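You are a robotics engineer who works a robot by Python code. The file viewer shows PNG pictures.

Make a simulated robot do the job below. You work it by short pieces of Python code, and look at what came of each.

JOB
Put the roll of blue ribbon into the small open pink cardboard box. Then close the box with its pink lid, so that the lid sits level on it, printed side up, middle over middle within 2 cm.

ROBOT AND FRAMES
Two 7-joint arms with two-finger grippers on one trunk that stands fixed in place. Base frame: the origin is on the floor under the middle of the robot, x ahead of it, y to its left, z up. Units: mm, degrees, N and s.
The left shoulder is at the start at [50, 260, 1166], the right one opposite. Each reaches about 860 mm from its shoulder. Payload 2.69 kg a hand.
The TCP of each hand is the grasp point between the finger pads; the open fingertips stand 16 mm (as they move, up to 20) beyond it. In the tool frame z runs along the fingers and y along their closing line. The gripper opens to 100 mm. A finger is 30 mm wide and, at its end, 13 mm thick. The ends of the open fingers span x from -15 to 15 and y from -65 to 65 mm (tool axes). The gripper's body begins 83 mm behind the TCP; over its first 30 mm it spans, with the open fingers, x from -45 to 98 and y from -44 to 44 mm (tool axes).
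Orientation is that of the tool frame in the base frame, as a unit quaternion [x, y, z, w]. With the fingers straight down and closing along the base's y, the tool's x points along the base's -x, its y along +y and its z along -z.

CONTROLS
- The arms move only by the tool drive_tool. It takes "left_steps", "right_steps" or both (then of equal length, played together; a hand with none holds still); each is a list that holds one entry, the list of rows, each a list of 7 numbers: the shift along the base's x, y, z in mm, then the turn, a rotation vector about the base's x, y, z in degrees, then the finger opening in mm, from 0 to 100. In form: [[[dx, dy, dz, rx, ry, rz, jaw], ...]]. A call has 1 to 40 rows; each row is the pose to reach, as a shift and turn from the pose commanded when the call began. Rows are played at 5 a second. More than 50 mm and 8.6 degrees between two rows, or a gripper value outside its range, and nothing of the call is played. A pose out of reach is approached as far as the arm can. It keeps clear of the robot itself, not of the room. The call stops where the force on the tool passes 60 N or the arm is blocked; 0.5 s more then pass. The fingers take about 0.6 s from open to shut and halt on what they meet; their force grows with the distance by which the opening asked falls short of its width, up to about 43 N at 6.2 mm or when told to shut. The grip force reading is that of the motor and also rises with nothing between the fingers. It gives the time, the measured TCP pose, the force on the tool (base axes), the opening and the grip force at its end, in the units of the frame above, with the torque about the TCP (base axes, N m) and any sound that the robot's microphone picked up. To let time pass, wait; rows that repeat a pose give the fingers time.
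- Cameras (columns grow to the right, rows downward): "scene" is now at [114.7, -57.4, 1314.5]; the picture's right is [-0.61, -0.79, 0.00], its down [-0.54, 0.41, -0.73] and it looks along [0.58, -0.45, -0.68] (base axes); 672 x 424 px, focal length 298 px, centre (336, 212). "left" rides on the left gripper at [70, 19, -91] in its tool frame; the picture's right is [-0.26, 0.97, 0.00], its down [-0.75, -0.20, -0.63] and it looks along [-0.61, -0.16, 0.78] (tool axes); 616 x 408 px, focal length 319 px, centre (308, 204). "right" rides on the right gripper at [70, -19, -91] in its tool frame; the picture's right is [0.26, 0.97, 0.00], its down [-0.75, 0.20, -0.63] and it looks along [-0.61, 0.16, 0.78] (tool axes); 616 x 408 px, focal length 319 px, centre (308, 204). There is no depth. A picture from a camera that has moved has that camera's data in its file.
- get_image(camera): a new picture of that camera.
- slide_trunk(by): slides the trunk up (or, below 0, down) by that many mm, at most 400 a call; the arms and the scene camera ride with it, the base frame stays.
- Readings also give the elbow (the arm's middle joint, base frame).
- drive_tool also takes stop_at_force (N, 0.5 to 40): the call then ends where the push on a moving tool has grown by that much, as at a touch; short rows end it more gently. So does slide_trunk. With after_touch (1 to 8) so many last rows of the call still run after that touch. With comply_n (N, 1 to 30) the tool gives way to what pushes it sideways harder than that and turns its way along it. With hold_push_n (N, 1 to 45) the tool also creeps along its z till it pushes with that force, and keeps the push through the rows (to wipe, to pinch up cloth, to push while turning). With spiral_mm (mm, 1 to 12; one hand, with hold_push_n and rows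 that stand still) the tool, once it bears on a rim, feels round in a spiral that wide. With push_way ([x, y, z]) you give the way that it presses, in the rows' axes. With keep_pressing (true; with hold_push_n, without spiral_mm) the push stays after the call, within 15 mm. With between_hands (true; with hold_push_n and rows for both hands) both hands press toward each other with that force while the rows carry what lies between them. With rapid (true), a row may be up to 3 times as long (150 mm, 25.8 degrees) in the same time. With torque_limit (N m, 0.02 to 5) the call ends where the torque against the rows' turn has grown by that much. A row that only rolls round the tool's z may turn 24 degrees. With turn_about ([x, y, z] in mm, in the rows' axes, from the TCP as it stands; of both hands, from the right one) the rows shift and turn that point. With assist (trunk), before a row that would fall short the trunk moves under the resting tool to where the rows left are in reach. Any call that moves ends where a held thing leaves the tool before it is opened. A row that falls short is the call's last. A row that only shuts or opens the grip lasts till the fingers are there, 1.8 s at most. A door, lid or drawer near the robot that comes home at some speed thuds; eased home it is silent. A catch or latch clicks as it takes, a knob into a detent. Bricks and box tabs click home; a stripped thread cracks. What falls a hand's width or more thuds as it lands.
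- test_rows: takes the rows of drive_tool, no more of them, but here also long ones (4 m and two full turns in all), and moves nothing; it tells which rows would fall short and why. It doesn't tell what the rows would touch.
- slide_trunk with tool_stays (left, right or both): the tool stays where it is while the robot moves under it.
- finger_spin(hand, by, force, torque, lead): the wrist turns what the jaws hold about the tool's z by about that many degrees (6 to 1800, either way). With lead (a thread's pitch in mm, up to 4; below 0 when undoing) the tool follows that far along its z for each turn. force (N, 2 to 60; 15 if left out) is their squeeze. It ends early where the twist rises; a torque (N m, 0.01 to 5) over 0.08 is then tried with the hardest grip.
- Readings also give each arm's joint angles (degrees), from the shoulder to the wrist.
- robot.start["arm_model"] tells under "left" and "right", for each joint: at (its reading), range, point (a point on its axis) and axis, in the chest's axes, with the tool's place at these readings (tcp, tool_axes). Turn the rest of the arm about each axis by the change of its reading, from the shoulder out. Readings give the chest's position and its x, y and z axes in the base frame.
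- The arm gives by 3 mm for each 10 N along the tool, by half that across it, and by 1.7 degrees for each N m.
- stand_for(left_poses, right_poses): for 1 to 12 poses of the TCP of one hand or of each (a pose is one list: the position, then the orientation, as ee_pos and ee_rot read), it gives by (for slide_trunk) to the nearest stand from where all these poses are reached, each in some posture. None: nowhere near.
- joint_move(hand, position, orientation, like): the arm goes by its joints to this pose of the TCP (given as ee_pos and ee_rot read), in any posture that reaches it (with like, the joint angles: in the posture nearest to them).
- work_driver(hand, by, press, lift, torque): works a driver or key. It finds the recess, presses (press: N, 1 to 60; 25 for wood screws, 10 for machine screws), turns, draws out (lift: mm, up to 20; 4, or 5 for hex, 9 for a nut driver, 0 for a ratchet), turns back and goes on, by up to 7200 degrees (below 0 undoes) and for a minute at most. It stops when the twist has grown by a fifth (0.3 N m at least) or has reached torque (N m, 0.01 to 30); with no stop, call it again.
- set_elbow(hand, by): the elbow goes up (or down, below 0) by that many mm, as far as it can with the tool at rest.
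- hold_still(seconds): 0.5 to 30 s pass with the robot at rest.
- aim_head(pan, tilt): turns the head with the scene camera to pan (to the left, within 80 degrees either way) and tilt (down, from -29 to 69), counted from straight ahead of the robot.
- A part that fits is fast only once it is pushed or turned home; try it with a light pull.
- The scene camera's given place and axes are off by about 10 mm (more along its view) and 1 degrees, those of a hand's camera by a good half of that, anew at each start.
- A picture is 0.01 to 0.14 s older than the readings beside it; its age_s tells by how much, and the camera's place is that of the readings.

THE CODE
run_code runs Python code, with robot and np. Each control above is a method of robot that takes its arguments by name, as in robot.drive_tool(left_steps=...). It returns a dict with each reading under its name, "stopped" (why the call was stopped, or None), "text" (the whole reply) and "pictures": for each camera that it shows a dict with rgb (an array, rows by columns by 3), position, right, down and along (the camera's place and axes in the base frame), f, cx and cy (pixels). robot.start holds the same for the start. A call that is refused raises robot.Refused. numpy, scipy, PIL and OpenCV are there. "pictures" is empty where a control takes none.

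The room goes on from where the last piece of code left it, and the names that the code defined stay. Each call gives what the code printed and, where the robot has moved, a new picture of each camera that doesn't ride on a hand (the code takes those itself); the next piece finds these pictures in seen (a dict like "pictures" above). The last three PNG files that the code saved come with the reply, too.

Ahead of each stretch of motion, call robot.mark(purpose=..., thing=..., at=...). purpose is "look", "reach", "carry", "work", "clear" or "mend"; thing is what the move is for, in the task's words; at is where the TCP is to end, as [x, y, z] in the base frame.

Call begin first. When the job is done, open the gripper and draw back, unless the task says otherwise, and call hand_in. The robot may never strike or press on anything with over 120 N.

Request:
begin()

```text
The code runs in /workdir/runs/start0.
time_s: 0.0
left_ee_pos: [370.4, -74.1, 1158.0]
left_ee_rot: [-0.001, 1.0, 0.0, -0.001]
left_wrist_force: [-0.2, -0.4, 0.0]
left_torque: [0.01, 0.03, 0.02]
left_finger_gap: 100.1
left_finger_force: 0.0
left_joint angles: [109.8, -0.7, -76.8, 86.1, -70.6, 103.4, -88.4]
left_elbow: [361.0, 235.0, 1282.8]
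right_ee_pos: [273.6, -424.1, 1069.4]
right_ee_rot: [-0.001, 1.0, 0.0, 0.0]
right_wrist_force: [0.6, 0.2, 0.0]
right_torque: [-0.04, -0.03, -0.03]
right_finger_gap: 100.0
right_finger_force: 0.0
right_joint angles: [43.3, 110.4, -28.4, 132.7, -67.9, 91.9, -149.0]
right_elbow: [-9.1, -573.2, 1258.0]
trunk travel left (down, up): [-224.0, 98.0]
chest position: [1.2, 0.2, 1166.5]
chest axes: [[1.0, 0.0, 0.0], [0.0, 1.0, 0.0], [0.0, 0.0, 1.0]]
head pan, tilt: [-37.5, 42.8]
at 0 s; pictures: scene
```

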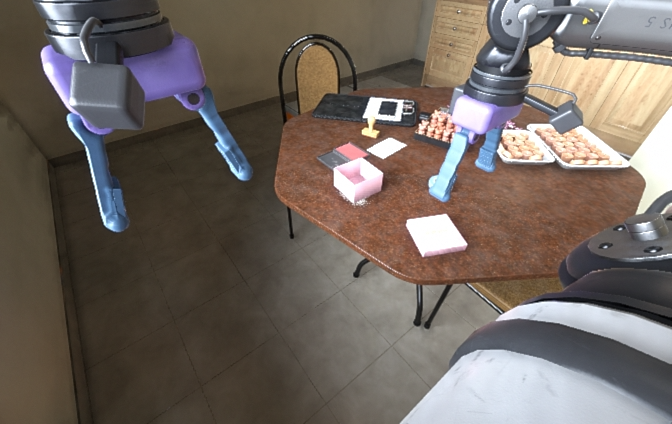

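```python
from PIL import Image
import json
print({k:v for k,v in robot.start.items() if k not in('pictures','text')})
P={}
for c in ['scene','left','right']:
    r=robot.get_image(camera=c)
    p=r['pictures'][c]; P[c]=p
    print(c,{k:v for k,v in p.items() if k!='rgb'})
    im=Image.fromarray(p['rgb']); im.resize((im.width*2,im.height*2),Image.LANCZOS).save(c+'0.png')
```

```text
{'stopped': None, 'time_s': 0.0, 'left_ee_pos': [370.4, -74.1, 1158.0], 'left_ee_rot': [-0.001, 1.0, 0.0, -0.001], 'left_wrist_force': [-0.2, -0.4, 0.0], 'left_torque': [0.01, 0.03, 0.02], 'left_finger_gap': 100.1, 'left_finger_force': 0.0, 'left_joint angles': [109.8, -0.7, -76.8, 86.1, -70.6, 103.4, -88.4], 'left_elbow': [361.0, 235.0, 1282.8], 'right_ee_pos': [273.6, -424.1, 1069.4], 'right_ee_rot': [-0.001, 1.0, 0.0, 0.0], 'right_wrist_force': [0.6, 0.2, 0.0], 'right_torque': [-0.04, -0.03, -0.03], 'right_finger_gap': 100.0, 'right_finger_force': 0.0, 'right_joint angles': [43.3, 110.4, -28.4, 132.7, -67.9, 91.9, -149.0], 'right_elbow': [-9.1, -573.2, 1258.0], 'trunk travel left (down, up)': [-224.0, 98.0], 'chest position': [1.2, 0.2, 1166.5], 'chest axes': [[1.0, 0.0, 0.0], [0.0, 1.0, 0.0], [0.0, 0.0, 1.0]], 'head pan, tilt': [-37.5, 42.8], 'arm_model': {'left': {'at': [109.79, -0.72, -76.83, 86.15, -70.56, 103.42, -88.4], 'range': [[-66.0, 170.0], [-23.0, 147.0], [-147.0, 147.0], [2.0, 144.0], [-164.0, 164.0], [-115.0, 115.0], [-172.0, 172.0]], 'point': [[50.0, 191.4, 0.0], [50.0, 260.0, 0.0], [143.2, 258.8, 33.5], [358.7, 236.4, 115.9], [375.0, 137.9, 146.2], [369.6, -73.7, 196.8], [369.5, -73.7, 141.8]], 'axis': [[0.0, -1.0, 0.0], [-0.3385, 0.0, 0.941], [-0.9409, 0.0125, -0.3385], [0.3269, -0.2279, -0.9172], [0.0252, 0.9722, -0.2326], [0.9997, -0.0259, 0.0], [0.0001, 0.0005, 1.0]],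 'slides': [False, False, False, False, False, False, False], 'tcp': [369.5, -73.8, -8.2], 'tool_axes': [[-1.0, -0.002, 0.0001], [-0.002, 1.0, -0.0005], [-0.0001, -0.0005, -1.0]]}, 'right': {'at': [43.33, 110.38, -28.39, 132.71, -67.94, 91.91, -149.04], 'range': [[-66.0, 170.0], [-23.0, 147.0], [-147.0, 147.0], [2.0, 144.0], [-164.0, 164.0], [-115.0, 115.0], [-172.0, 172.0]], 'point': [[50.0, -191.4, 0.0], [50.0, -260.0, 0.0], [26.3, -352.8, 25.1], [-9.9, -572.7, 89.2], [87.1, -536.0, 100.1], [273.6, -424.2, 107.5], [273.7, -424.2, 52.5]], 'axis': [[0.0, -1.0, 0.0], [-0.7274, 0.0, -0.6862], [-0.239, -0.9374, 0.2533], [-0.2201, 0.3064, 0.9261], [0.8571, 0.5141, 0.0336], [-0.5144, 0.8576, -0.0004], [0.0005, -0.0002, -1.0]], 'slides': [False, False, False, False, False, False, False], 'tcp': [273.7, -424.2, -97.5], 'tool_axes': [[-1.0, 0.0, -0.0005], [0.0, 1.0, -0.0002], [0.0005, -0.0002, -1.0]]}}}
scene {'position': array([ 114.7,  -57.4, 1314.5]), 'right': array([-0.6094, -0.7928,  0.    ]), 'down': array([-0.5382,  0.4137, -0.7343]), 'along': array([ 0.5822, -0.4475, -0.6788]), 'f': 298.3, 'cx': 336.0, 'cy': 212.0, 'age_s': 0.035}
left {'position': array([ 301. ,  -55.3, 1249.3]), 'right': array([ 2.563e-01,  9.666e-01, -9.000e-04]), 'down': array([ 0.7514, -0.1985,  0.6292]), 'along': array([ 0.6081, -0.162 , -0.7772]), 'f': 318.7, 'cx': 308.0, 'cy': 204.0, 'age_s': 0.023}
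right {'position': array([ 203.4, -441.5, 1160.4]), 'right': array([-2.592e-01,  9.658e-01,  7.000e-04]), 'down': array([0.75  , 0.2008, 0.6303]), 'along': array([ 0.6086,  0.1638, -0.7764]), 'f': 318.7, 'cx': 308.0, 'cy': 204.0, 'age_s': 0.044}
at 0 s; pictures: scene0.png, left0.png, right0.png
```

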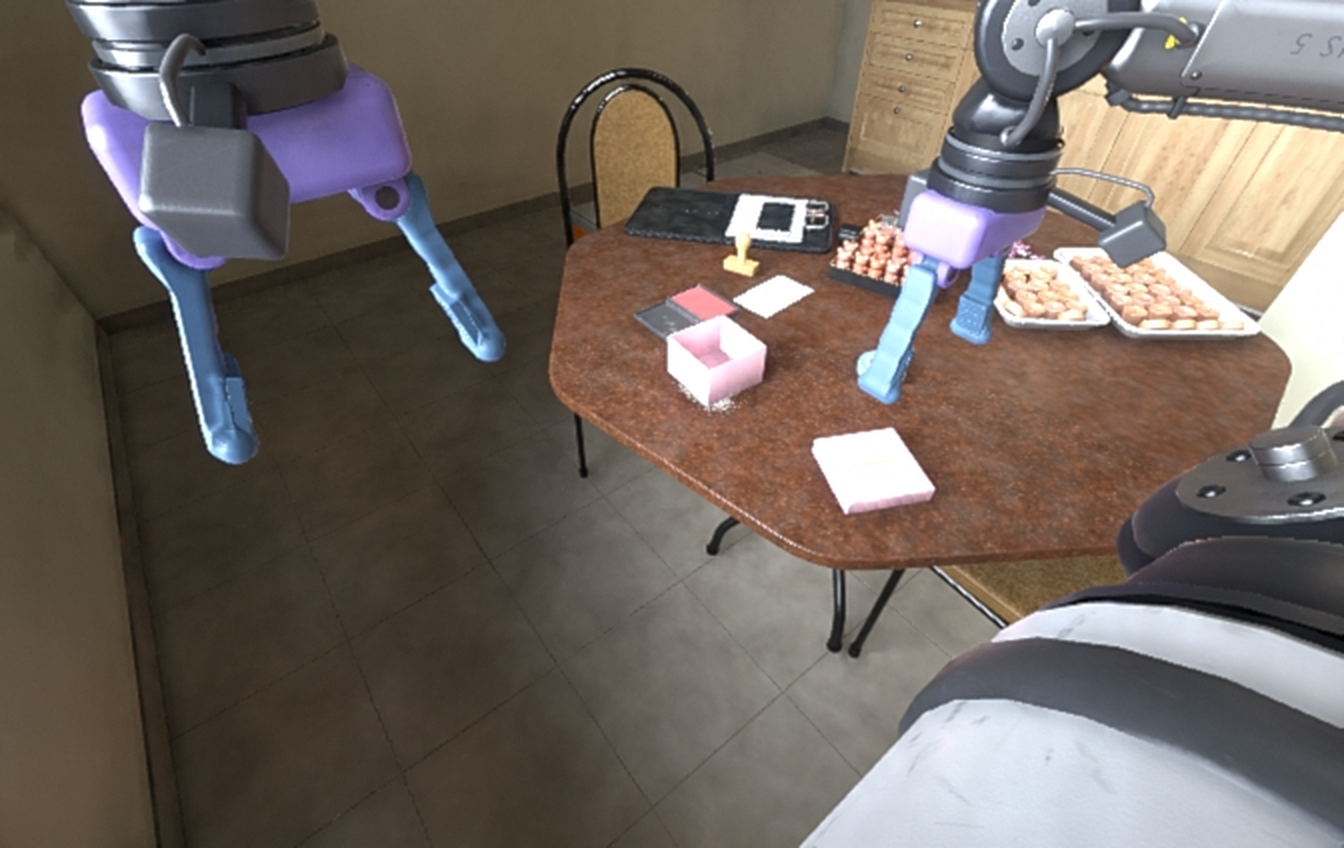

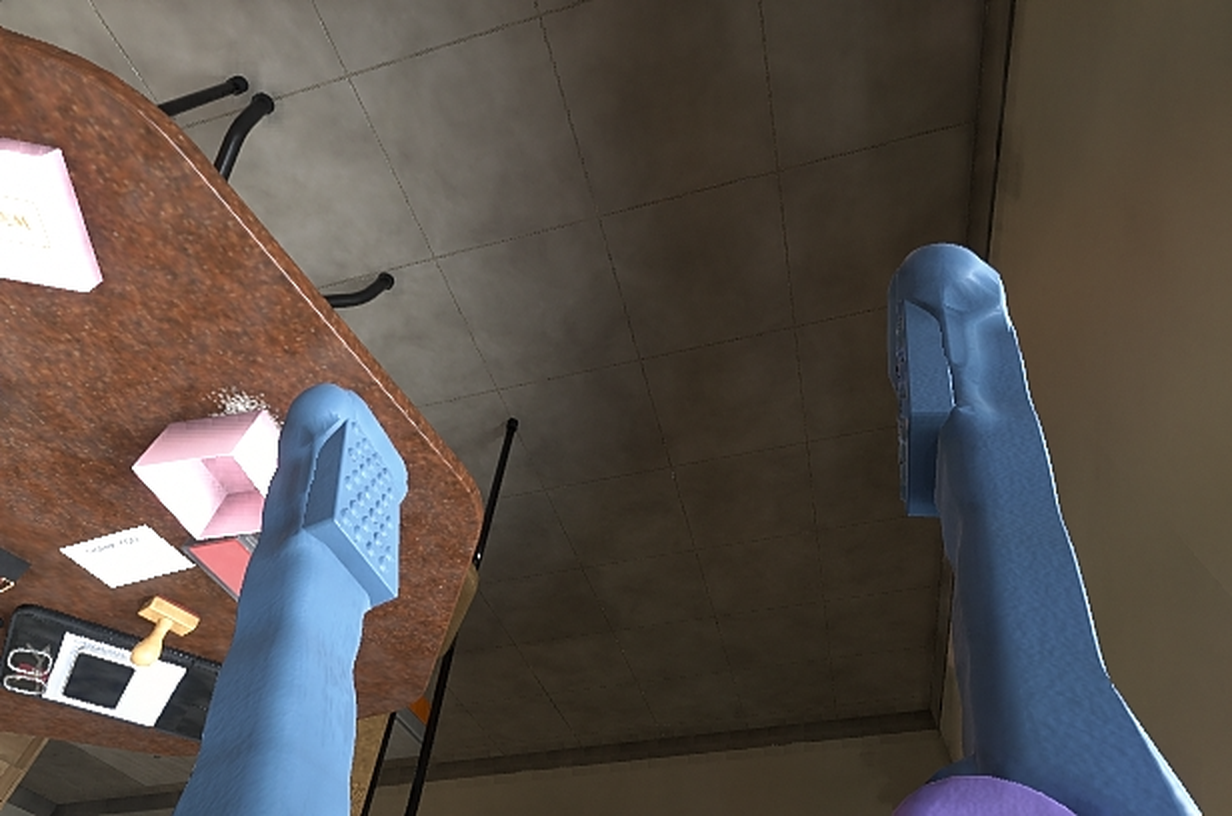

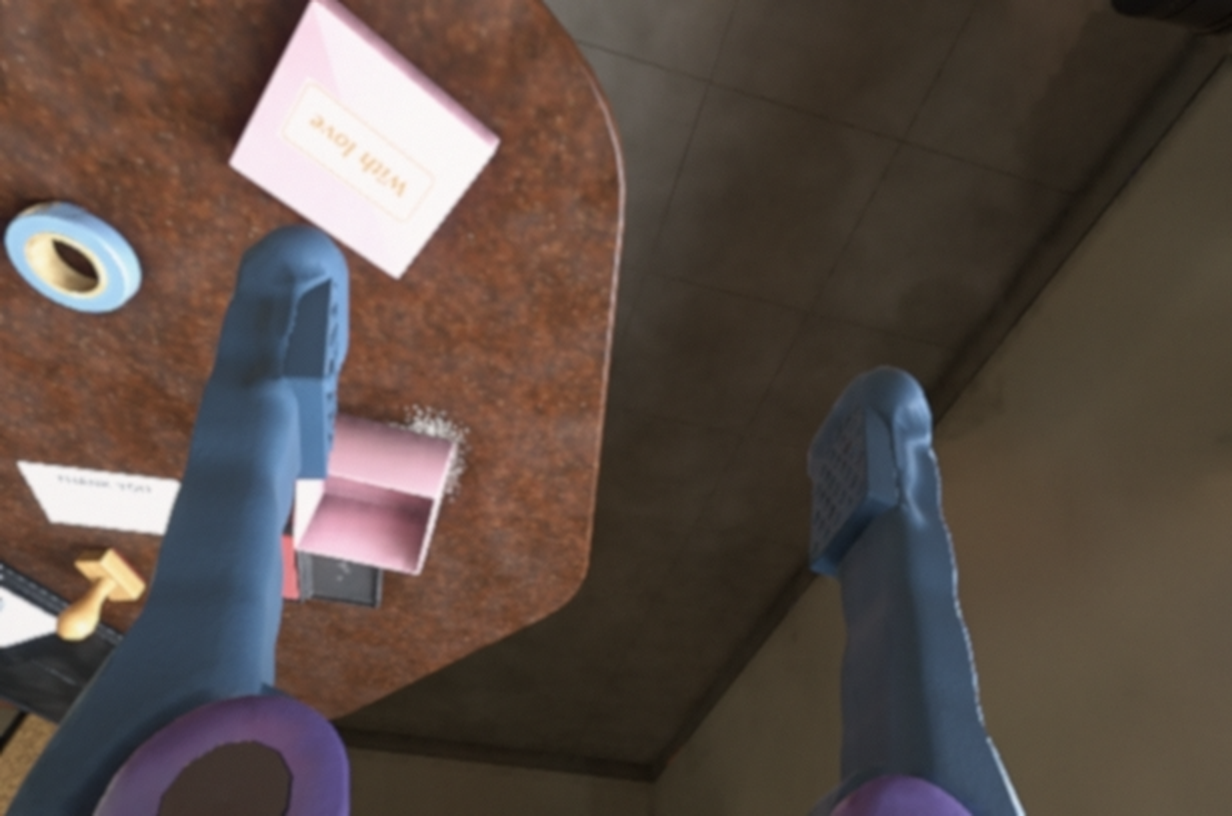

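```python
from PIL import ImageDraw
import cv2
def avg(c,n=6):
    a=[]; 
    for i in range(n):
        p=robot.get_image(camera=c)['pictures'][c]; a.append(p['rgb'].astype(float))
    p=dict(p); p['rgb']=np.mean(a,0).round().astype(np.uint8); return p
def crop(p,x0,y0,x1,y1,s,name,pts=None,grid=10,gamma=1.0,lines=None):
    a=p['rgb']
    if gamma!=1: a=(255*(a/255.)**gamma).astype(np.uint8)
    im=Image.fromarray(a).crop((x0,y0,x1,y1)).resize(((x1-x0)*s,(y1-y0)*s),Image.BICUBIC)
    d=ImageDraw.Draw(im)
    if grid:
        for x in range((x0//grid+1)*grid,x1,grid):
            d.line([((x-x0)*s,0),((x-x0)*s,8)],fill=(255,255,0)); d.text(((x-x0)*s+2,8),str(x),fill=(255,255,0))
        for y in range((y0//grid+1)*grid,y1,grid):
            d.line([(0,(y-y0)*s),(8,(y-y0)*s)],fill=(255,255,0)); d.text((10,(y-y0)*s-5),str(y),fill=(255,255,0))
        for x in range((x0//grid+1)*grid,x1,grid):
            for y in range((y0//grid+1)*grid,y1,grid):
                d.point([((x-x0)*s,(y-y0)*s)],fill=(0,255,0))
    if pts is not None:
        for (u,v) in pts:
            X=(u-x0)*s;Y=(v-y0)*s
            d.line([(X-4,Y),(X+4,Y)],fill=(0,255,0)); d.line([(X,Y-4),(X,Y+4)],fill=(0,255,0))
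    if lines is not None:
        for L in lines:
            d.line([((u-x0)*s,(v-y0)*s) for u,v in L],fill=(0,200,0))
    im.save(name)
def ray(p,u,v):
    d=p['along']+p['right']*(u-p['cx'])/p['f']+p['down']*(v-p['cy'])/p['f']; return d/np.linalg.norm(d)
def onz(p,u,v,z):
    d=ray(p,u,v); return p['position']+d*(z-p['position'][2])/d[2]
def proj(p,X):
    d=np.array(X,float)-p['position']; w=d@p['along']
    return np.stack([p['cx']+p['f']*(d@p['right'])/w,p['cy']+p['f']*(d@p['down'])/w],-1)
def tri(obs):
    A=np.zeros((3,3));b=np.zeros(3)
    for p,u,v in obs:
        d=ray(p,u,v);M=np.eye(3)-np.outer(d,d);A+=M;b+=M@p['position']
    X=np.linalg.solve(A,b)
    return X.round(1),[ (proj(p,X)-[u,v]).round(1) for p,u,v in obs]
S0=avg('scene');L0=avg('left');R0=avg('right')
crop(S0,310,130,480,270,8,'a.png',gamma=1.5)
crop(R0,0,0,260,310,4,'b.png',grid=20)
crop(L0,0,60,180,290,5,'c.png',gamma=1.5)
```

```text
at 0 s; pictures: a.png, b.png, c.png
```

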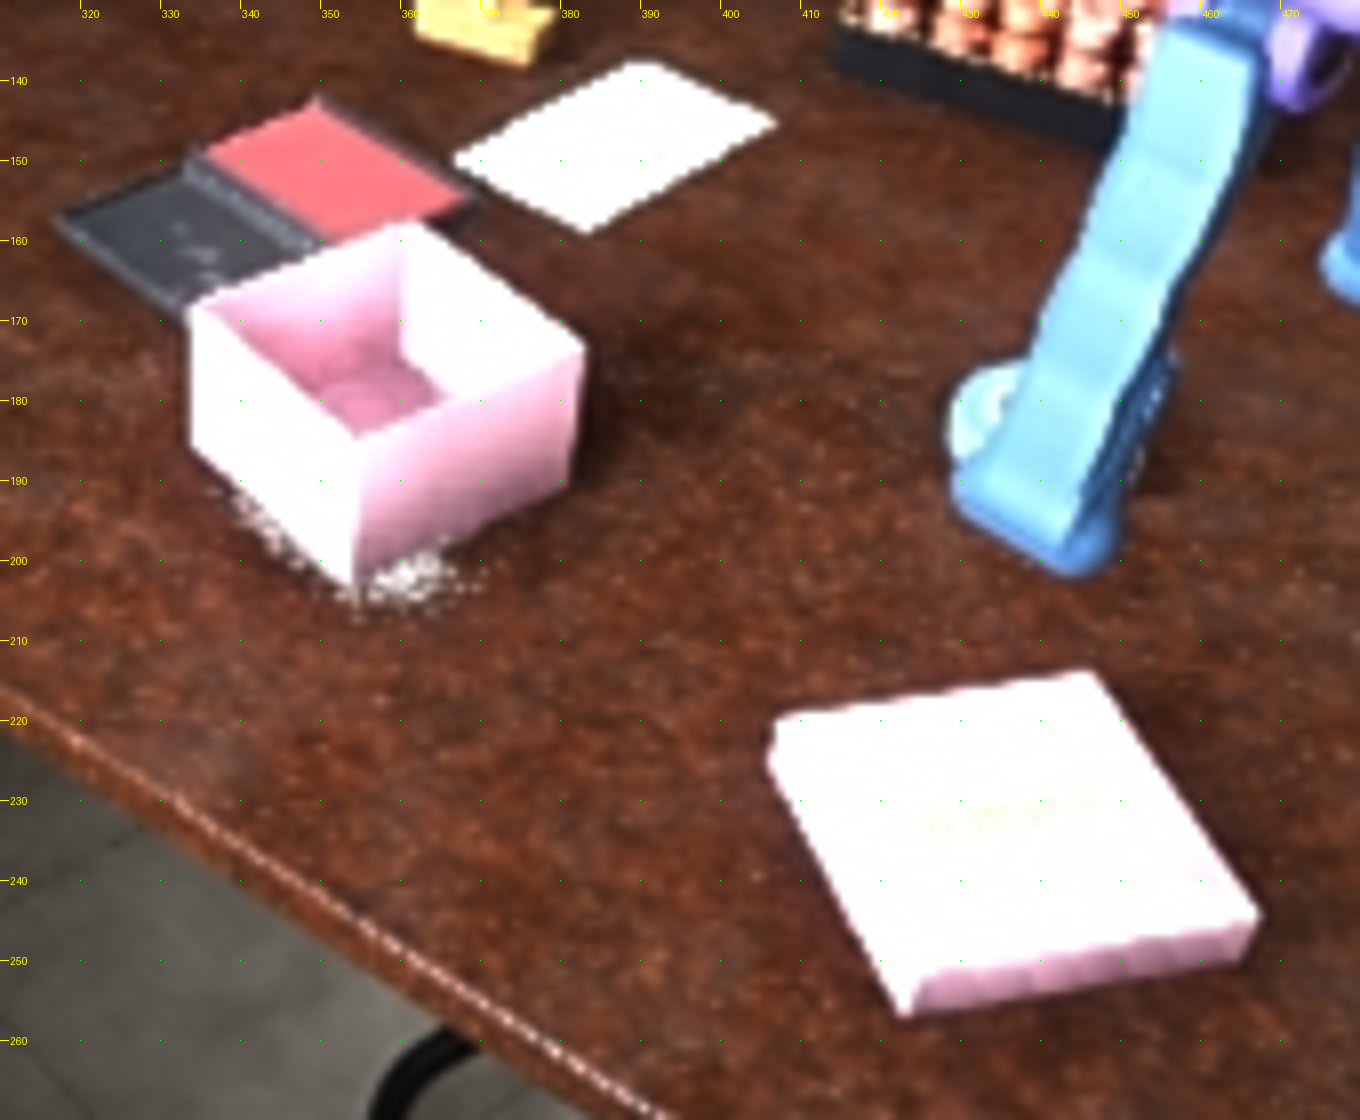

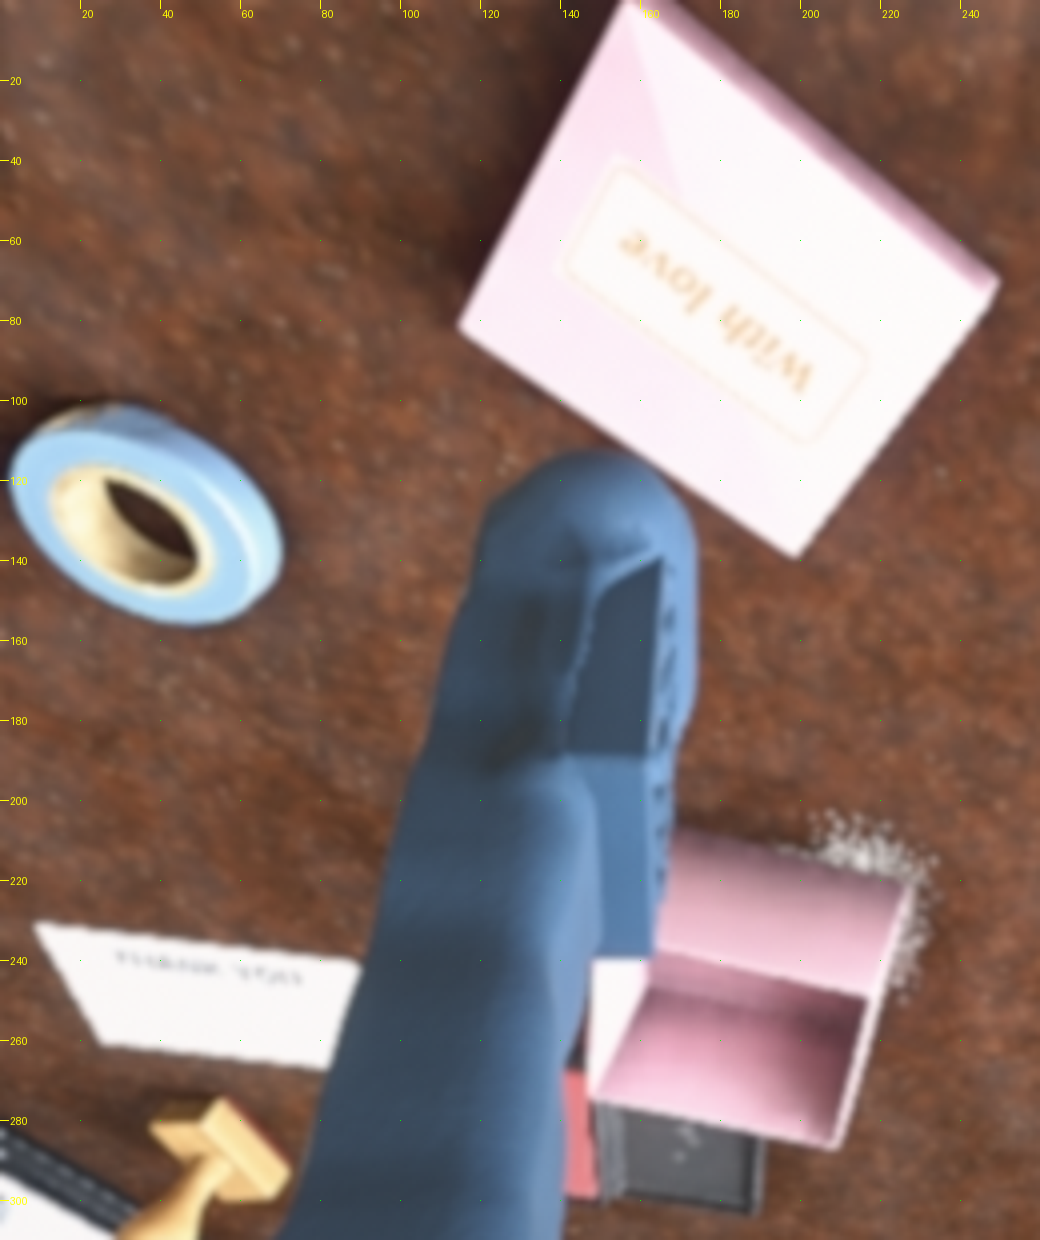

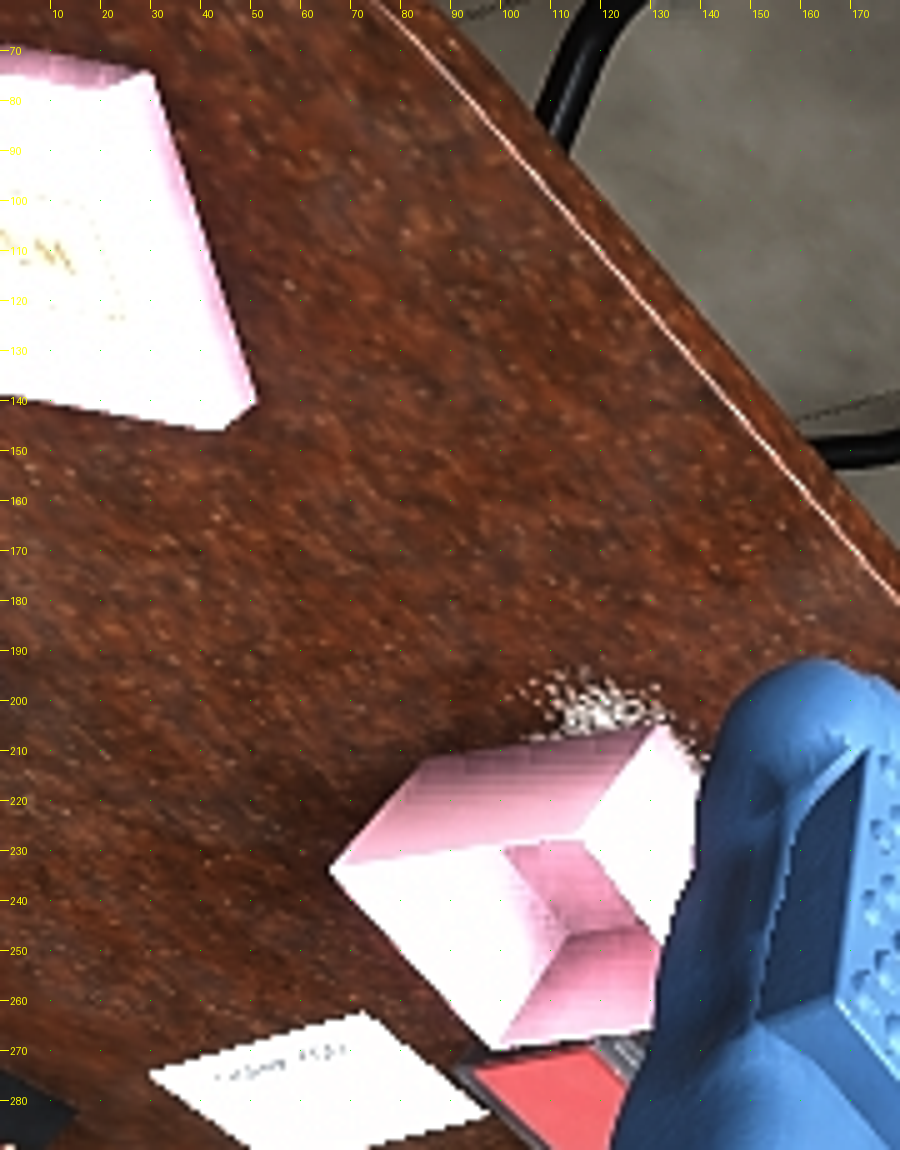

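```python
O={
'bA':[(S0,354.5,184.7),(R0,218.5,248.5),(L0,116,227.5)],
'bB':[(S0,333.5,168),(R0,209.5,287)],
'bC':[(S0,361,157),(R0,147,275),(L0,99,270)],
'bD':[(S0,383.2,173.3),(L0,65.7,233.7)],
'bAb':[(S0,353.7,203.2),(R0,228,221),(L0,133,204.5)],
'bDb':[(S0,381,190),(L0,85,211.5)],
'l1':[(S0,407,219.5),(R0,198.7,139.5),(L0,44,146)],
'l2':[(S0,446.5,213.7),(R0,114,81.5)],
'l1b':[(S0,405.7,225),(L0,51.5,140.5)],
'l4b':[(S0,423,257.3),(L0,30.5,74.5),(R0,250.5,69.5)],
'c1':[(S0,407.3,145.2),(L0,29.5,275),(R0,8,230.3)],
'c2':[(S0,383.3,159.3),(L0,72.5,262)],
'c3':[(S0,390,137.2),(R0,25,261)],
}
for k,o in O.items(): print(k,*tri(o))
```

```text
bA [ 584.7 -481.1  832.4] [array([ 0.2, -0.7]), array([-1.6,  2.8]), array([ 1.3, -3.6])]
bB [ 684.5 -486.3  827. ] [array([-0., -0.]), array([-0., -0.])]
bC [ 680.2 -588.5  829.9] [array([ 0.5, -1. ]), array([-1.1,  2. ]), array([ 1.9, -3.1])]
bD [ 577.5 -579.7  833.2] [array([ 0.3, -1.5]), array([ 1.4, -2. ])]
bAb [ 584.4 -479.2  768.9] [array([-0.4, -0.8]), array([-1.5,  1.9]), array([ 0.3, -3.2])]
bDb [ 580.5 -583.2  768.7] [array([ 0.2, -0.9]), array([ 1. , -1.2])]
l1 [ 431.2 -527.7  791.3] [array([0.6, 0.2]), array([-1.2,  3.2]), array([ 0.6, -2.1])]
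l2 [ 382.3 -624.9  788.6] [array([1.1, 1.2]), array([-0. ,  3.7])]
l1b [ 433.2 -528.   773.1] [array([ 0.3, -0.7]), array([ 0.9, -0.9])]
l4b [ 334.  -477.9  774.5] [array([0.3, 0.4]), array([-0.8, -2.9]), array([-1.6,  4.2])]
c1 [ 716.9 -849.2  760.1] [array([ 0.6, -0.7]), array([ 2.2, -3.1]), array([-1.9,  2.9])]
c2 [ 694.3 -702.4  773.2] [array([ 0.2, -1.7]), array([ 1.5, -2.5])]
c3 [ 805.8 -848.8  750.1] [array([-0. ,  0.2]), array([-0.3,  0.4])]
at 0 s; pictures: none, as the robot has not moved
```

```python
crop(R0,100,0,260,150,8,'a.png')
crop(R0,135,195,245,305,10,'b.png')
crop(R0,0,90,90,170,12,'c.png')
for z in (780,790,800):
    a,b,c=[onz(R0,*q,z) for q in [(114,81.5),(198.7,139.5),(247,73.5)]]
    print(z,np.linalg.norm(a-b),np.linalg.norm(c-b))
    q=[onz(S0,*q,z) for q in [(407,219.5),(446.5,213.7),(467.7,244.3),(424.5,251.7)]]
    print([np.linalg.norm(q[i]-q[i-1]).round(1) for i in range(4)])
```

```text
780 111.93638245698793 112.0462728755828
[np.float64(108.8), np.float64(109.6), np.float64(108.0), np.float64(109.3)]
790 108.99378565212493 109.10078725845383
[np.float64(106.7), np.float64(107.6), np.float64(106.0), np.float64(107.3)]
800 106.05118884726198 106.15530164132501
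[np.float64(104.7), np.float64(105.5), np.float64(103.9), np.float64(105.2)]
at 0 s; pictures: a.png, b.png, c.png
```

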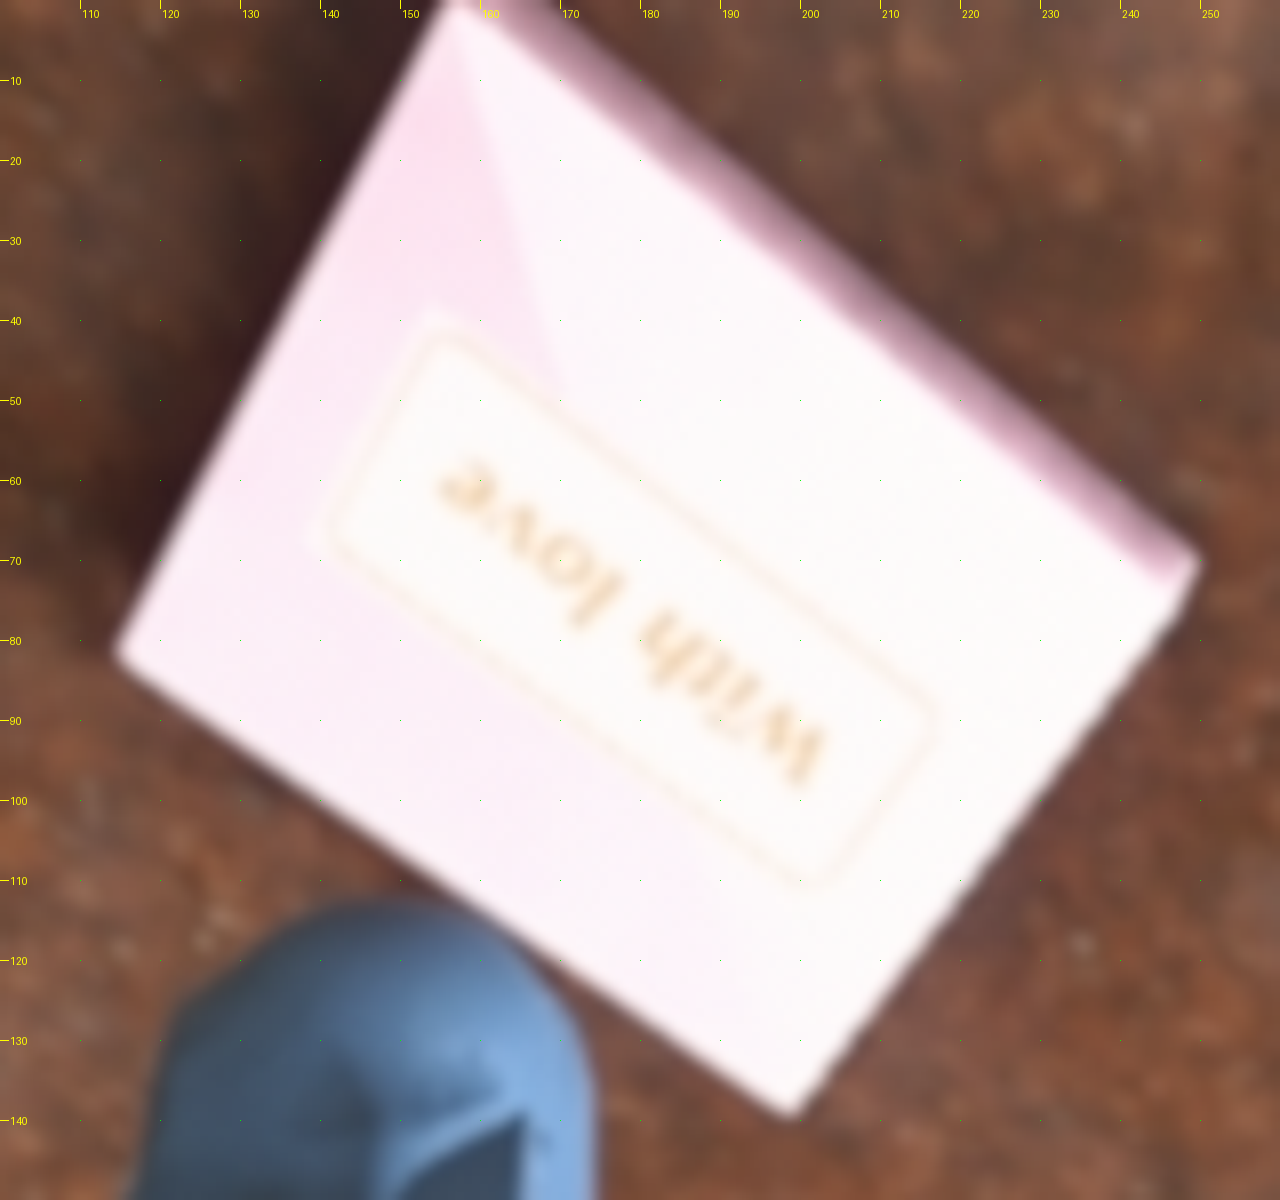

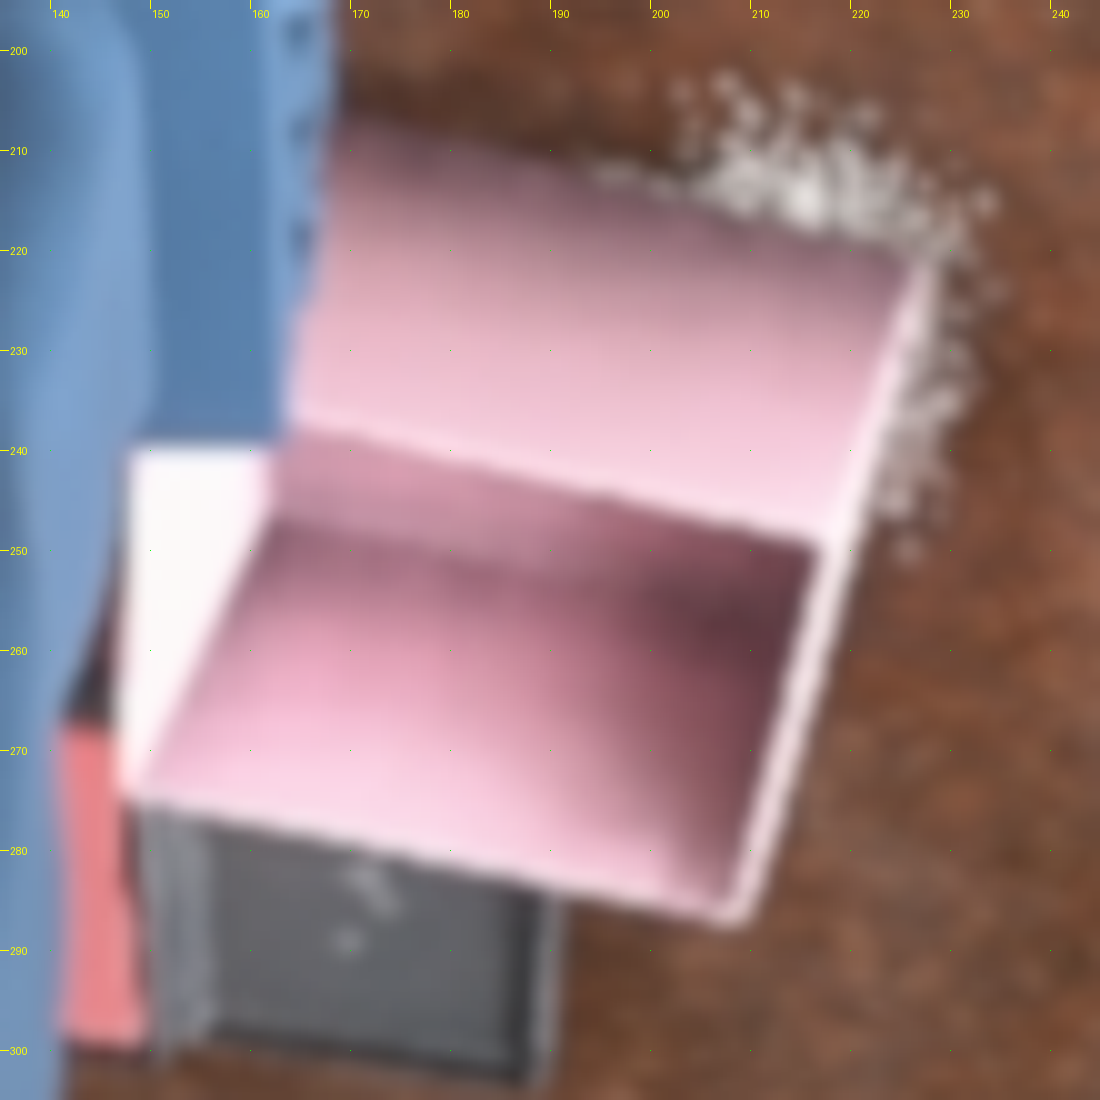

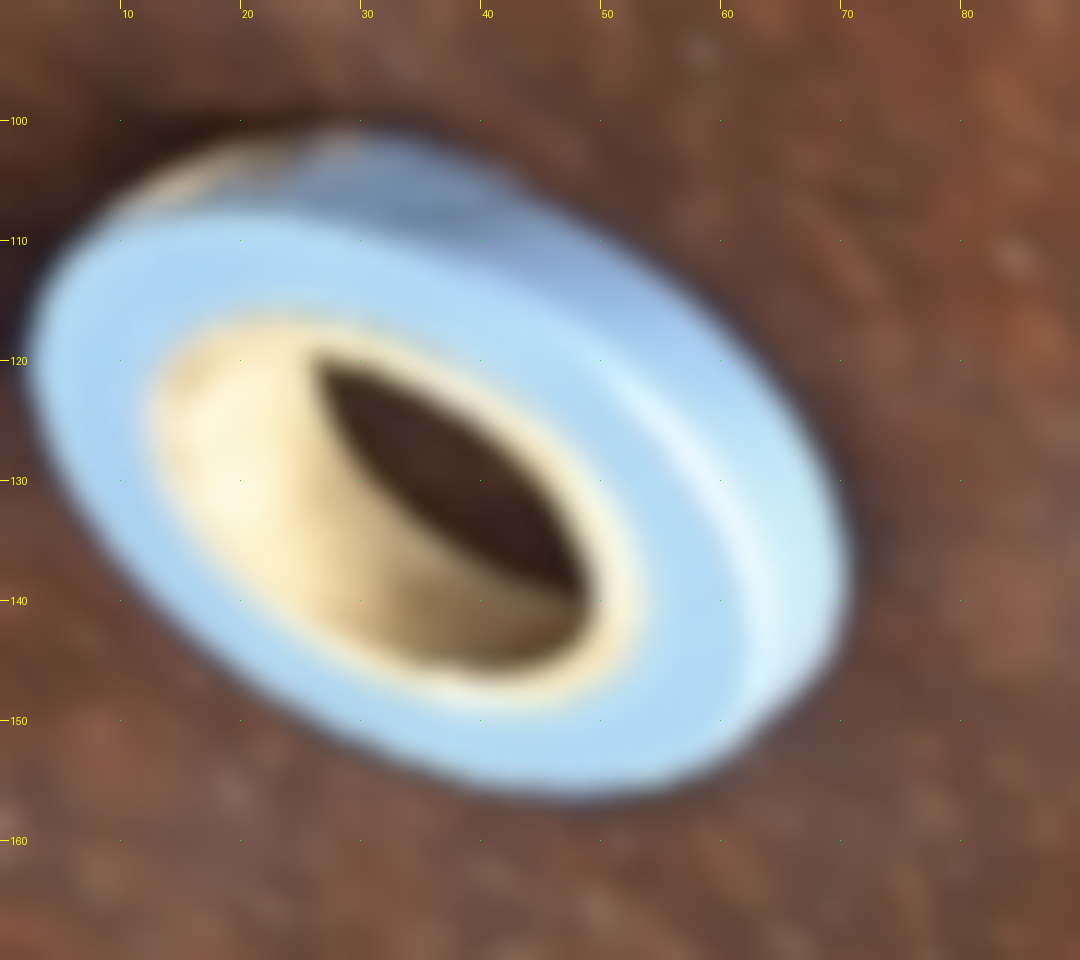

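```python
from scipy.optimize import least_squares
from scipy.spatial.transform import Rotation as Rot
def corr(p,e):
    B=np.stack([p['right'],p['down'],p['along']],1)
    B2=B@Rot.from_rotvec(np.radians(e[3:])).as_matrix()
    q=dict(p); q['position']=p['position']+B@e[:3]; q['right'],q['down'],q['along']=B2.T; return q
def sq(cx,cy,yaw,w,sx,sy,z,w2=None):
    c,s=np.cos(np.radians(yaw)),np.sin(np.radians(yaw)); a,b=sx*w/2,sy*(w2 or w)/2
    return np.array([cx+c*a-s*b,cy+s*a+c*b,z])
IM={'S0':(S0,'S'),'L0':(L0,'L'),'R0':(R0,'R')}
obs=[('S0','b',-1,1,1,354.5,184.7),('S0','b',1,1,1,333.7,168),('S0','b',1,-1,1,361,157.2),('S0','b',-1,-1,1,383.0,173.3),
('S0','b',-1,1,0,353.7,203.0),('S0','b',1,1,0,334.2,185.5),('S0','b',-1,-1,0,381,190),
('R0','b',-1,1,1,218.2,248.7),('R0','b',1,1,1,209.3,287.4),('R0','b',1,-1,1,147,275),('R0','b',-1,1,0,228,221),
('L0','b',-1,1,1,116,227.5),('L0','b',-1,-1,1,65.7,233.7),('L0','b',1,-1,1,99,270),('L0','b',-1,1,0,133,204.5),('L0','b',-1,-1,0,85,211.5),
('S0','l',1,1,1,407.2,219.7),('S0','l',1,-1,1,446.5,213.9),('S0','l',-1,-1,1,467.5,244.3),('S0','l',-1,1,1,424.5,251.7),('S0','l',-1,1,0,423,257.2),('S0','l',-1,-1,0,465,249.5),('S0','l',1,1,0,405.9,225),
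('R0','l',1,1,1,198.9,139.8),('R0','l',1,-1,1,114.2,81.7),('R0','l',-1,1,1,246,75),('R0','l',-1,1,0,250.3,69.8),
('L0','l',1,1,1,44,146),('L0','l',1,1,0,51.5,140.5),('L0','l',-1,1,0,30.5,74.5)]
free=[[('S0',407.3,145.2),('L0',29.5,275),('R0',8,230.3)],[('S0',383.3,159.3),('L0',72.5,262)],[('S0',390,137.2),('R0',25,261)],[('S0',366.3,150),('L0',98,282.5)]]
def res(x):
    E={'S':x[0:6],'L':x[6:12],'R':x[12:18]}; zt=x[18]; b=x[19:24]; l=x[24:29]
    C={k:corr(p,E[c]) for k,(p,c) in IM.items()}
    r=[E['S']/[7,7,10,.7,.7,.7],E['L']/[4,4,6,.4,.4,.4],E['R']/[4,4,6,.4,.4,.4]]
    for im,o,sx,sy,t,u,v in obs:
        m=b if o=='b' else l
        r.append((proj(C[im],sq(*m[:4],sx,sy,zt+t*m[4]))-[u,v])/.5)
    for i,f in enumerate(free):
        X=[*x[29+2*i:31+2*i],zt+.5]
        for im,u,v in f: r.append((proj(C[im],X)-[u,v])/.7)
    return np.concatenate(r)
x0=np.r_[np.zeros(18),768,632,-533,-3,100,62,358,-550,-27,109,18,717,-849,694,-702,805,-848,780,-720]
s=least_squares(res,x0); x=s.x; sd=np.sqrt(np.diag(np.linalg.inv(s.jac.T@s.jac)))
np.set_printoptions(suppress=True,precision=2,linewidth=150)
print(s.cost,x[:18].reshape(3,6),x[18:29],sd[18:29],sep='\n')
ES,EL,ER=x[0:6],x[6:12],x[12:18]; ZT=x[18]
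Rc=corr(R0,ER);Sc=corr(S0,ES);Lc=corr(L0,EL)
def circ(Q):
    Q=np.array(Q)[:,:2];A=np.c_[2*Q,np.ones(len(Q))];w=np.linalg.lstsq(A,(Q**2).sum(1),rcond=None)[0];return w[:2],2*np.sqrt(w[2]+w[:2]@w[:2])
top=[(2.3,120),(4.5,130.5),(13,141),(25,150),(36,154.7),(48,156.3),(58,154),(64,143),(60,130),(50,119),(35,110.5),(20,107.7),(8,110)]
bot=[(18,102),(27,100.5),(38,102.5),(50,109),(60,117.5),(68,129),(70.8,139)]
print('bottom',circ([onz(Rc,*q,ZT) for q in bot]))
for h in(15,18,20,22,25):print(h,circ([onz(Rc,*q,ZT+h) for q in top]))
print('edge')
for q in [(276,187),(278,193),(290,203),(336,231),(380,264),(400,278),(412,282),(430,282),(480,280),(550,276)]: print(q,onz(Sc,*q,ZT))
for q in [(272,0),(293,30),(305,58),(312,90),(309,130),(303,200),(296,275),(287,298),(240,321)]: print(q,onz(Rc,*q,ZT))
```

```text
18.141979414649676
[[ -0.02  -0.3  -11.67   0.38   0.07   0.62]
 [ -1.08  -1.64   3.77   0.3   -0.37  -0.19]
 [ -0.21   1.8    0.42  -0.34  -0.31  -0.46]]
[ 777.2   626.3  -532.51   -4.     99.45   62.56  357.62 -551.74  -26.79  106.96   19.67]
[7.16 6.84 5.77 0.36 1.57 1.15 4.12 5.66 0.32 1.66 0.82]
bottom (array([ 478.96, -734.1 ]), np.float64(71.42415182699487))
15 (array([ 479.54, -732.75]), np.float64(69.95657092610395))
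18 (array([ 477.31, -730.38]), np.float64(69.3878285311767))
20 (array([ 475.82, -728.8 ]), np.float64(69.00866693455397))
22 (array([ 474.34, -727.22]), np.float64(68.6295053379411))
25 (array([ 472.11, -724.85]), np.float64(68.06076294300127))
edge
(276, 187) [ 780.89 -345.28  777.2 ]
(278, 193) [ 751.99 -335.54  777.2 ]
(290, 203) [ 691.59 -339.42  777.2 ]
(336, 231) [ 525.24 -373.48  777.2 ]
(380, 264) [ 381.   -387.77  777.2 ]
(400, 278) [ 326.61 -395.25  777.2 ]
(412, 282) [ 303.53 -407.88  777.2 ]
(430, 282) [ 279.56 -438.21  777.2 ]
(480, 280) [ 216.03 -526.89  777.2 ]
(550, 276) [ 127.57 -655.59  777.2 ]
(272, 0) [ 259.73 -468.01  777.2 ]
(293, 30) [ 280.74 -440.89  777.2 ]
(305, 58) [ 304.74 -421.16  777.2 ]
(312, 90) [ 337.56 -403.74  777.2 ]
(309, 130) [ 389.07 -393.4   777.2 ]
(303, 200) [ 504.85 -371.33  777.2 ]
(296, 275) [ 686.07 -337.9   777.2 ]
(287, 298) [ 764.09 -337.81  777.2 ]
(240, 321) [ 879.   -419.69  777.2 ]
at 0 s; pictures: none, as the robot has not moved
```

```python
crop(S0,50,80,270,240,6,'a.png')
crop(L0,120,180,220,320,8,'b.png')
crop(L0,430,110,530,270,7,'c.png')
def toolcam(side):
    s=1 if side=='left' else -1
    p=L0 if side=='left' else R0
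    st=robot.start; Rm=Rot.from_quat(st[side+'_ee_rot']).as_matrix(); t=np.array(st[side+'_ee_pos'])
    q=dict(p); q['position']=Rm.T@(p['position']-t)
    for k in('right','down','along'): q[k]=Rm.T@p[k]
    return q
TL=toolcam('left');TR=toolcam('right')
print(TL['position'],TR['position'])
for n,q in dict(rear=(162.5,239.5),rear_out=(148,239.5),mid=(161,189),front=(165.5,139)).items():
    d=ray(TR,*q)
    print(n,[(TR['position']+d*(xx-TR['position'][0])/d[0]).round(1) for xx in (10,12,15)])
```

```text
[ 69.54  18.94 -91.16] [ 70.23 -17.26 -91.  ]
rear [array([ 10. , -36.3, -38.5]), array([ 12. , -35.7, -40.2]), array([ 15. , -34.7, -42.8])]
rear_out [array([ 10. , -39.3, -39.2]), array([ 12. , -38.5, -40.9]), array([ 15. , -37.4, -43.5])]
mid [array([ 10. , -42.7, -20.8]), array([ 12. , -41.9, -23.2]), array([ 15. , -40.6, -26.7])]
front [array([ 10. , -50. ,   4.5]), array([ 12. , -48.9,   1.3]), array([ 15. , -47.3,  -3.4])]
at 0 s; pictures: a.png, b.png, c.png
```

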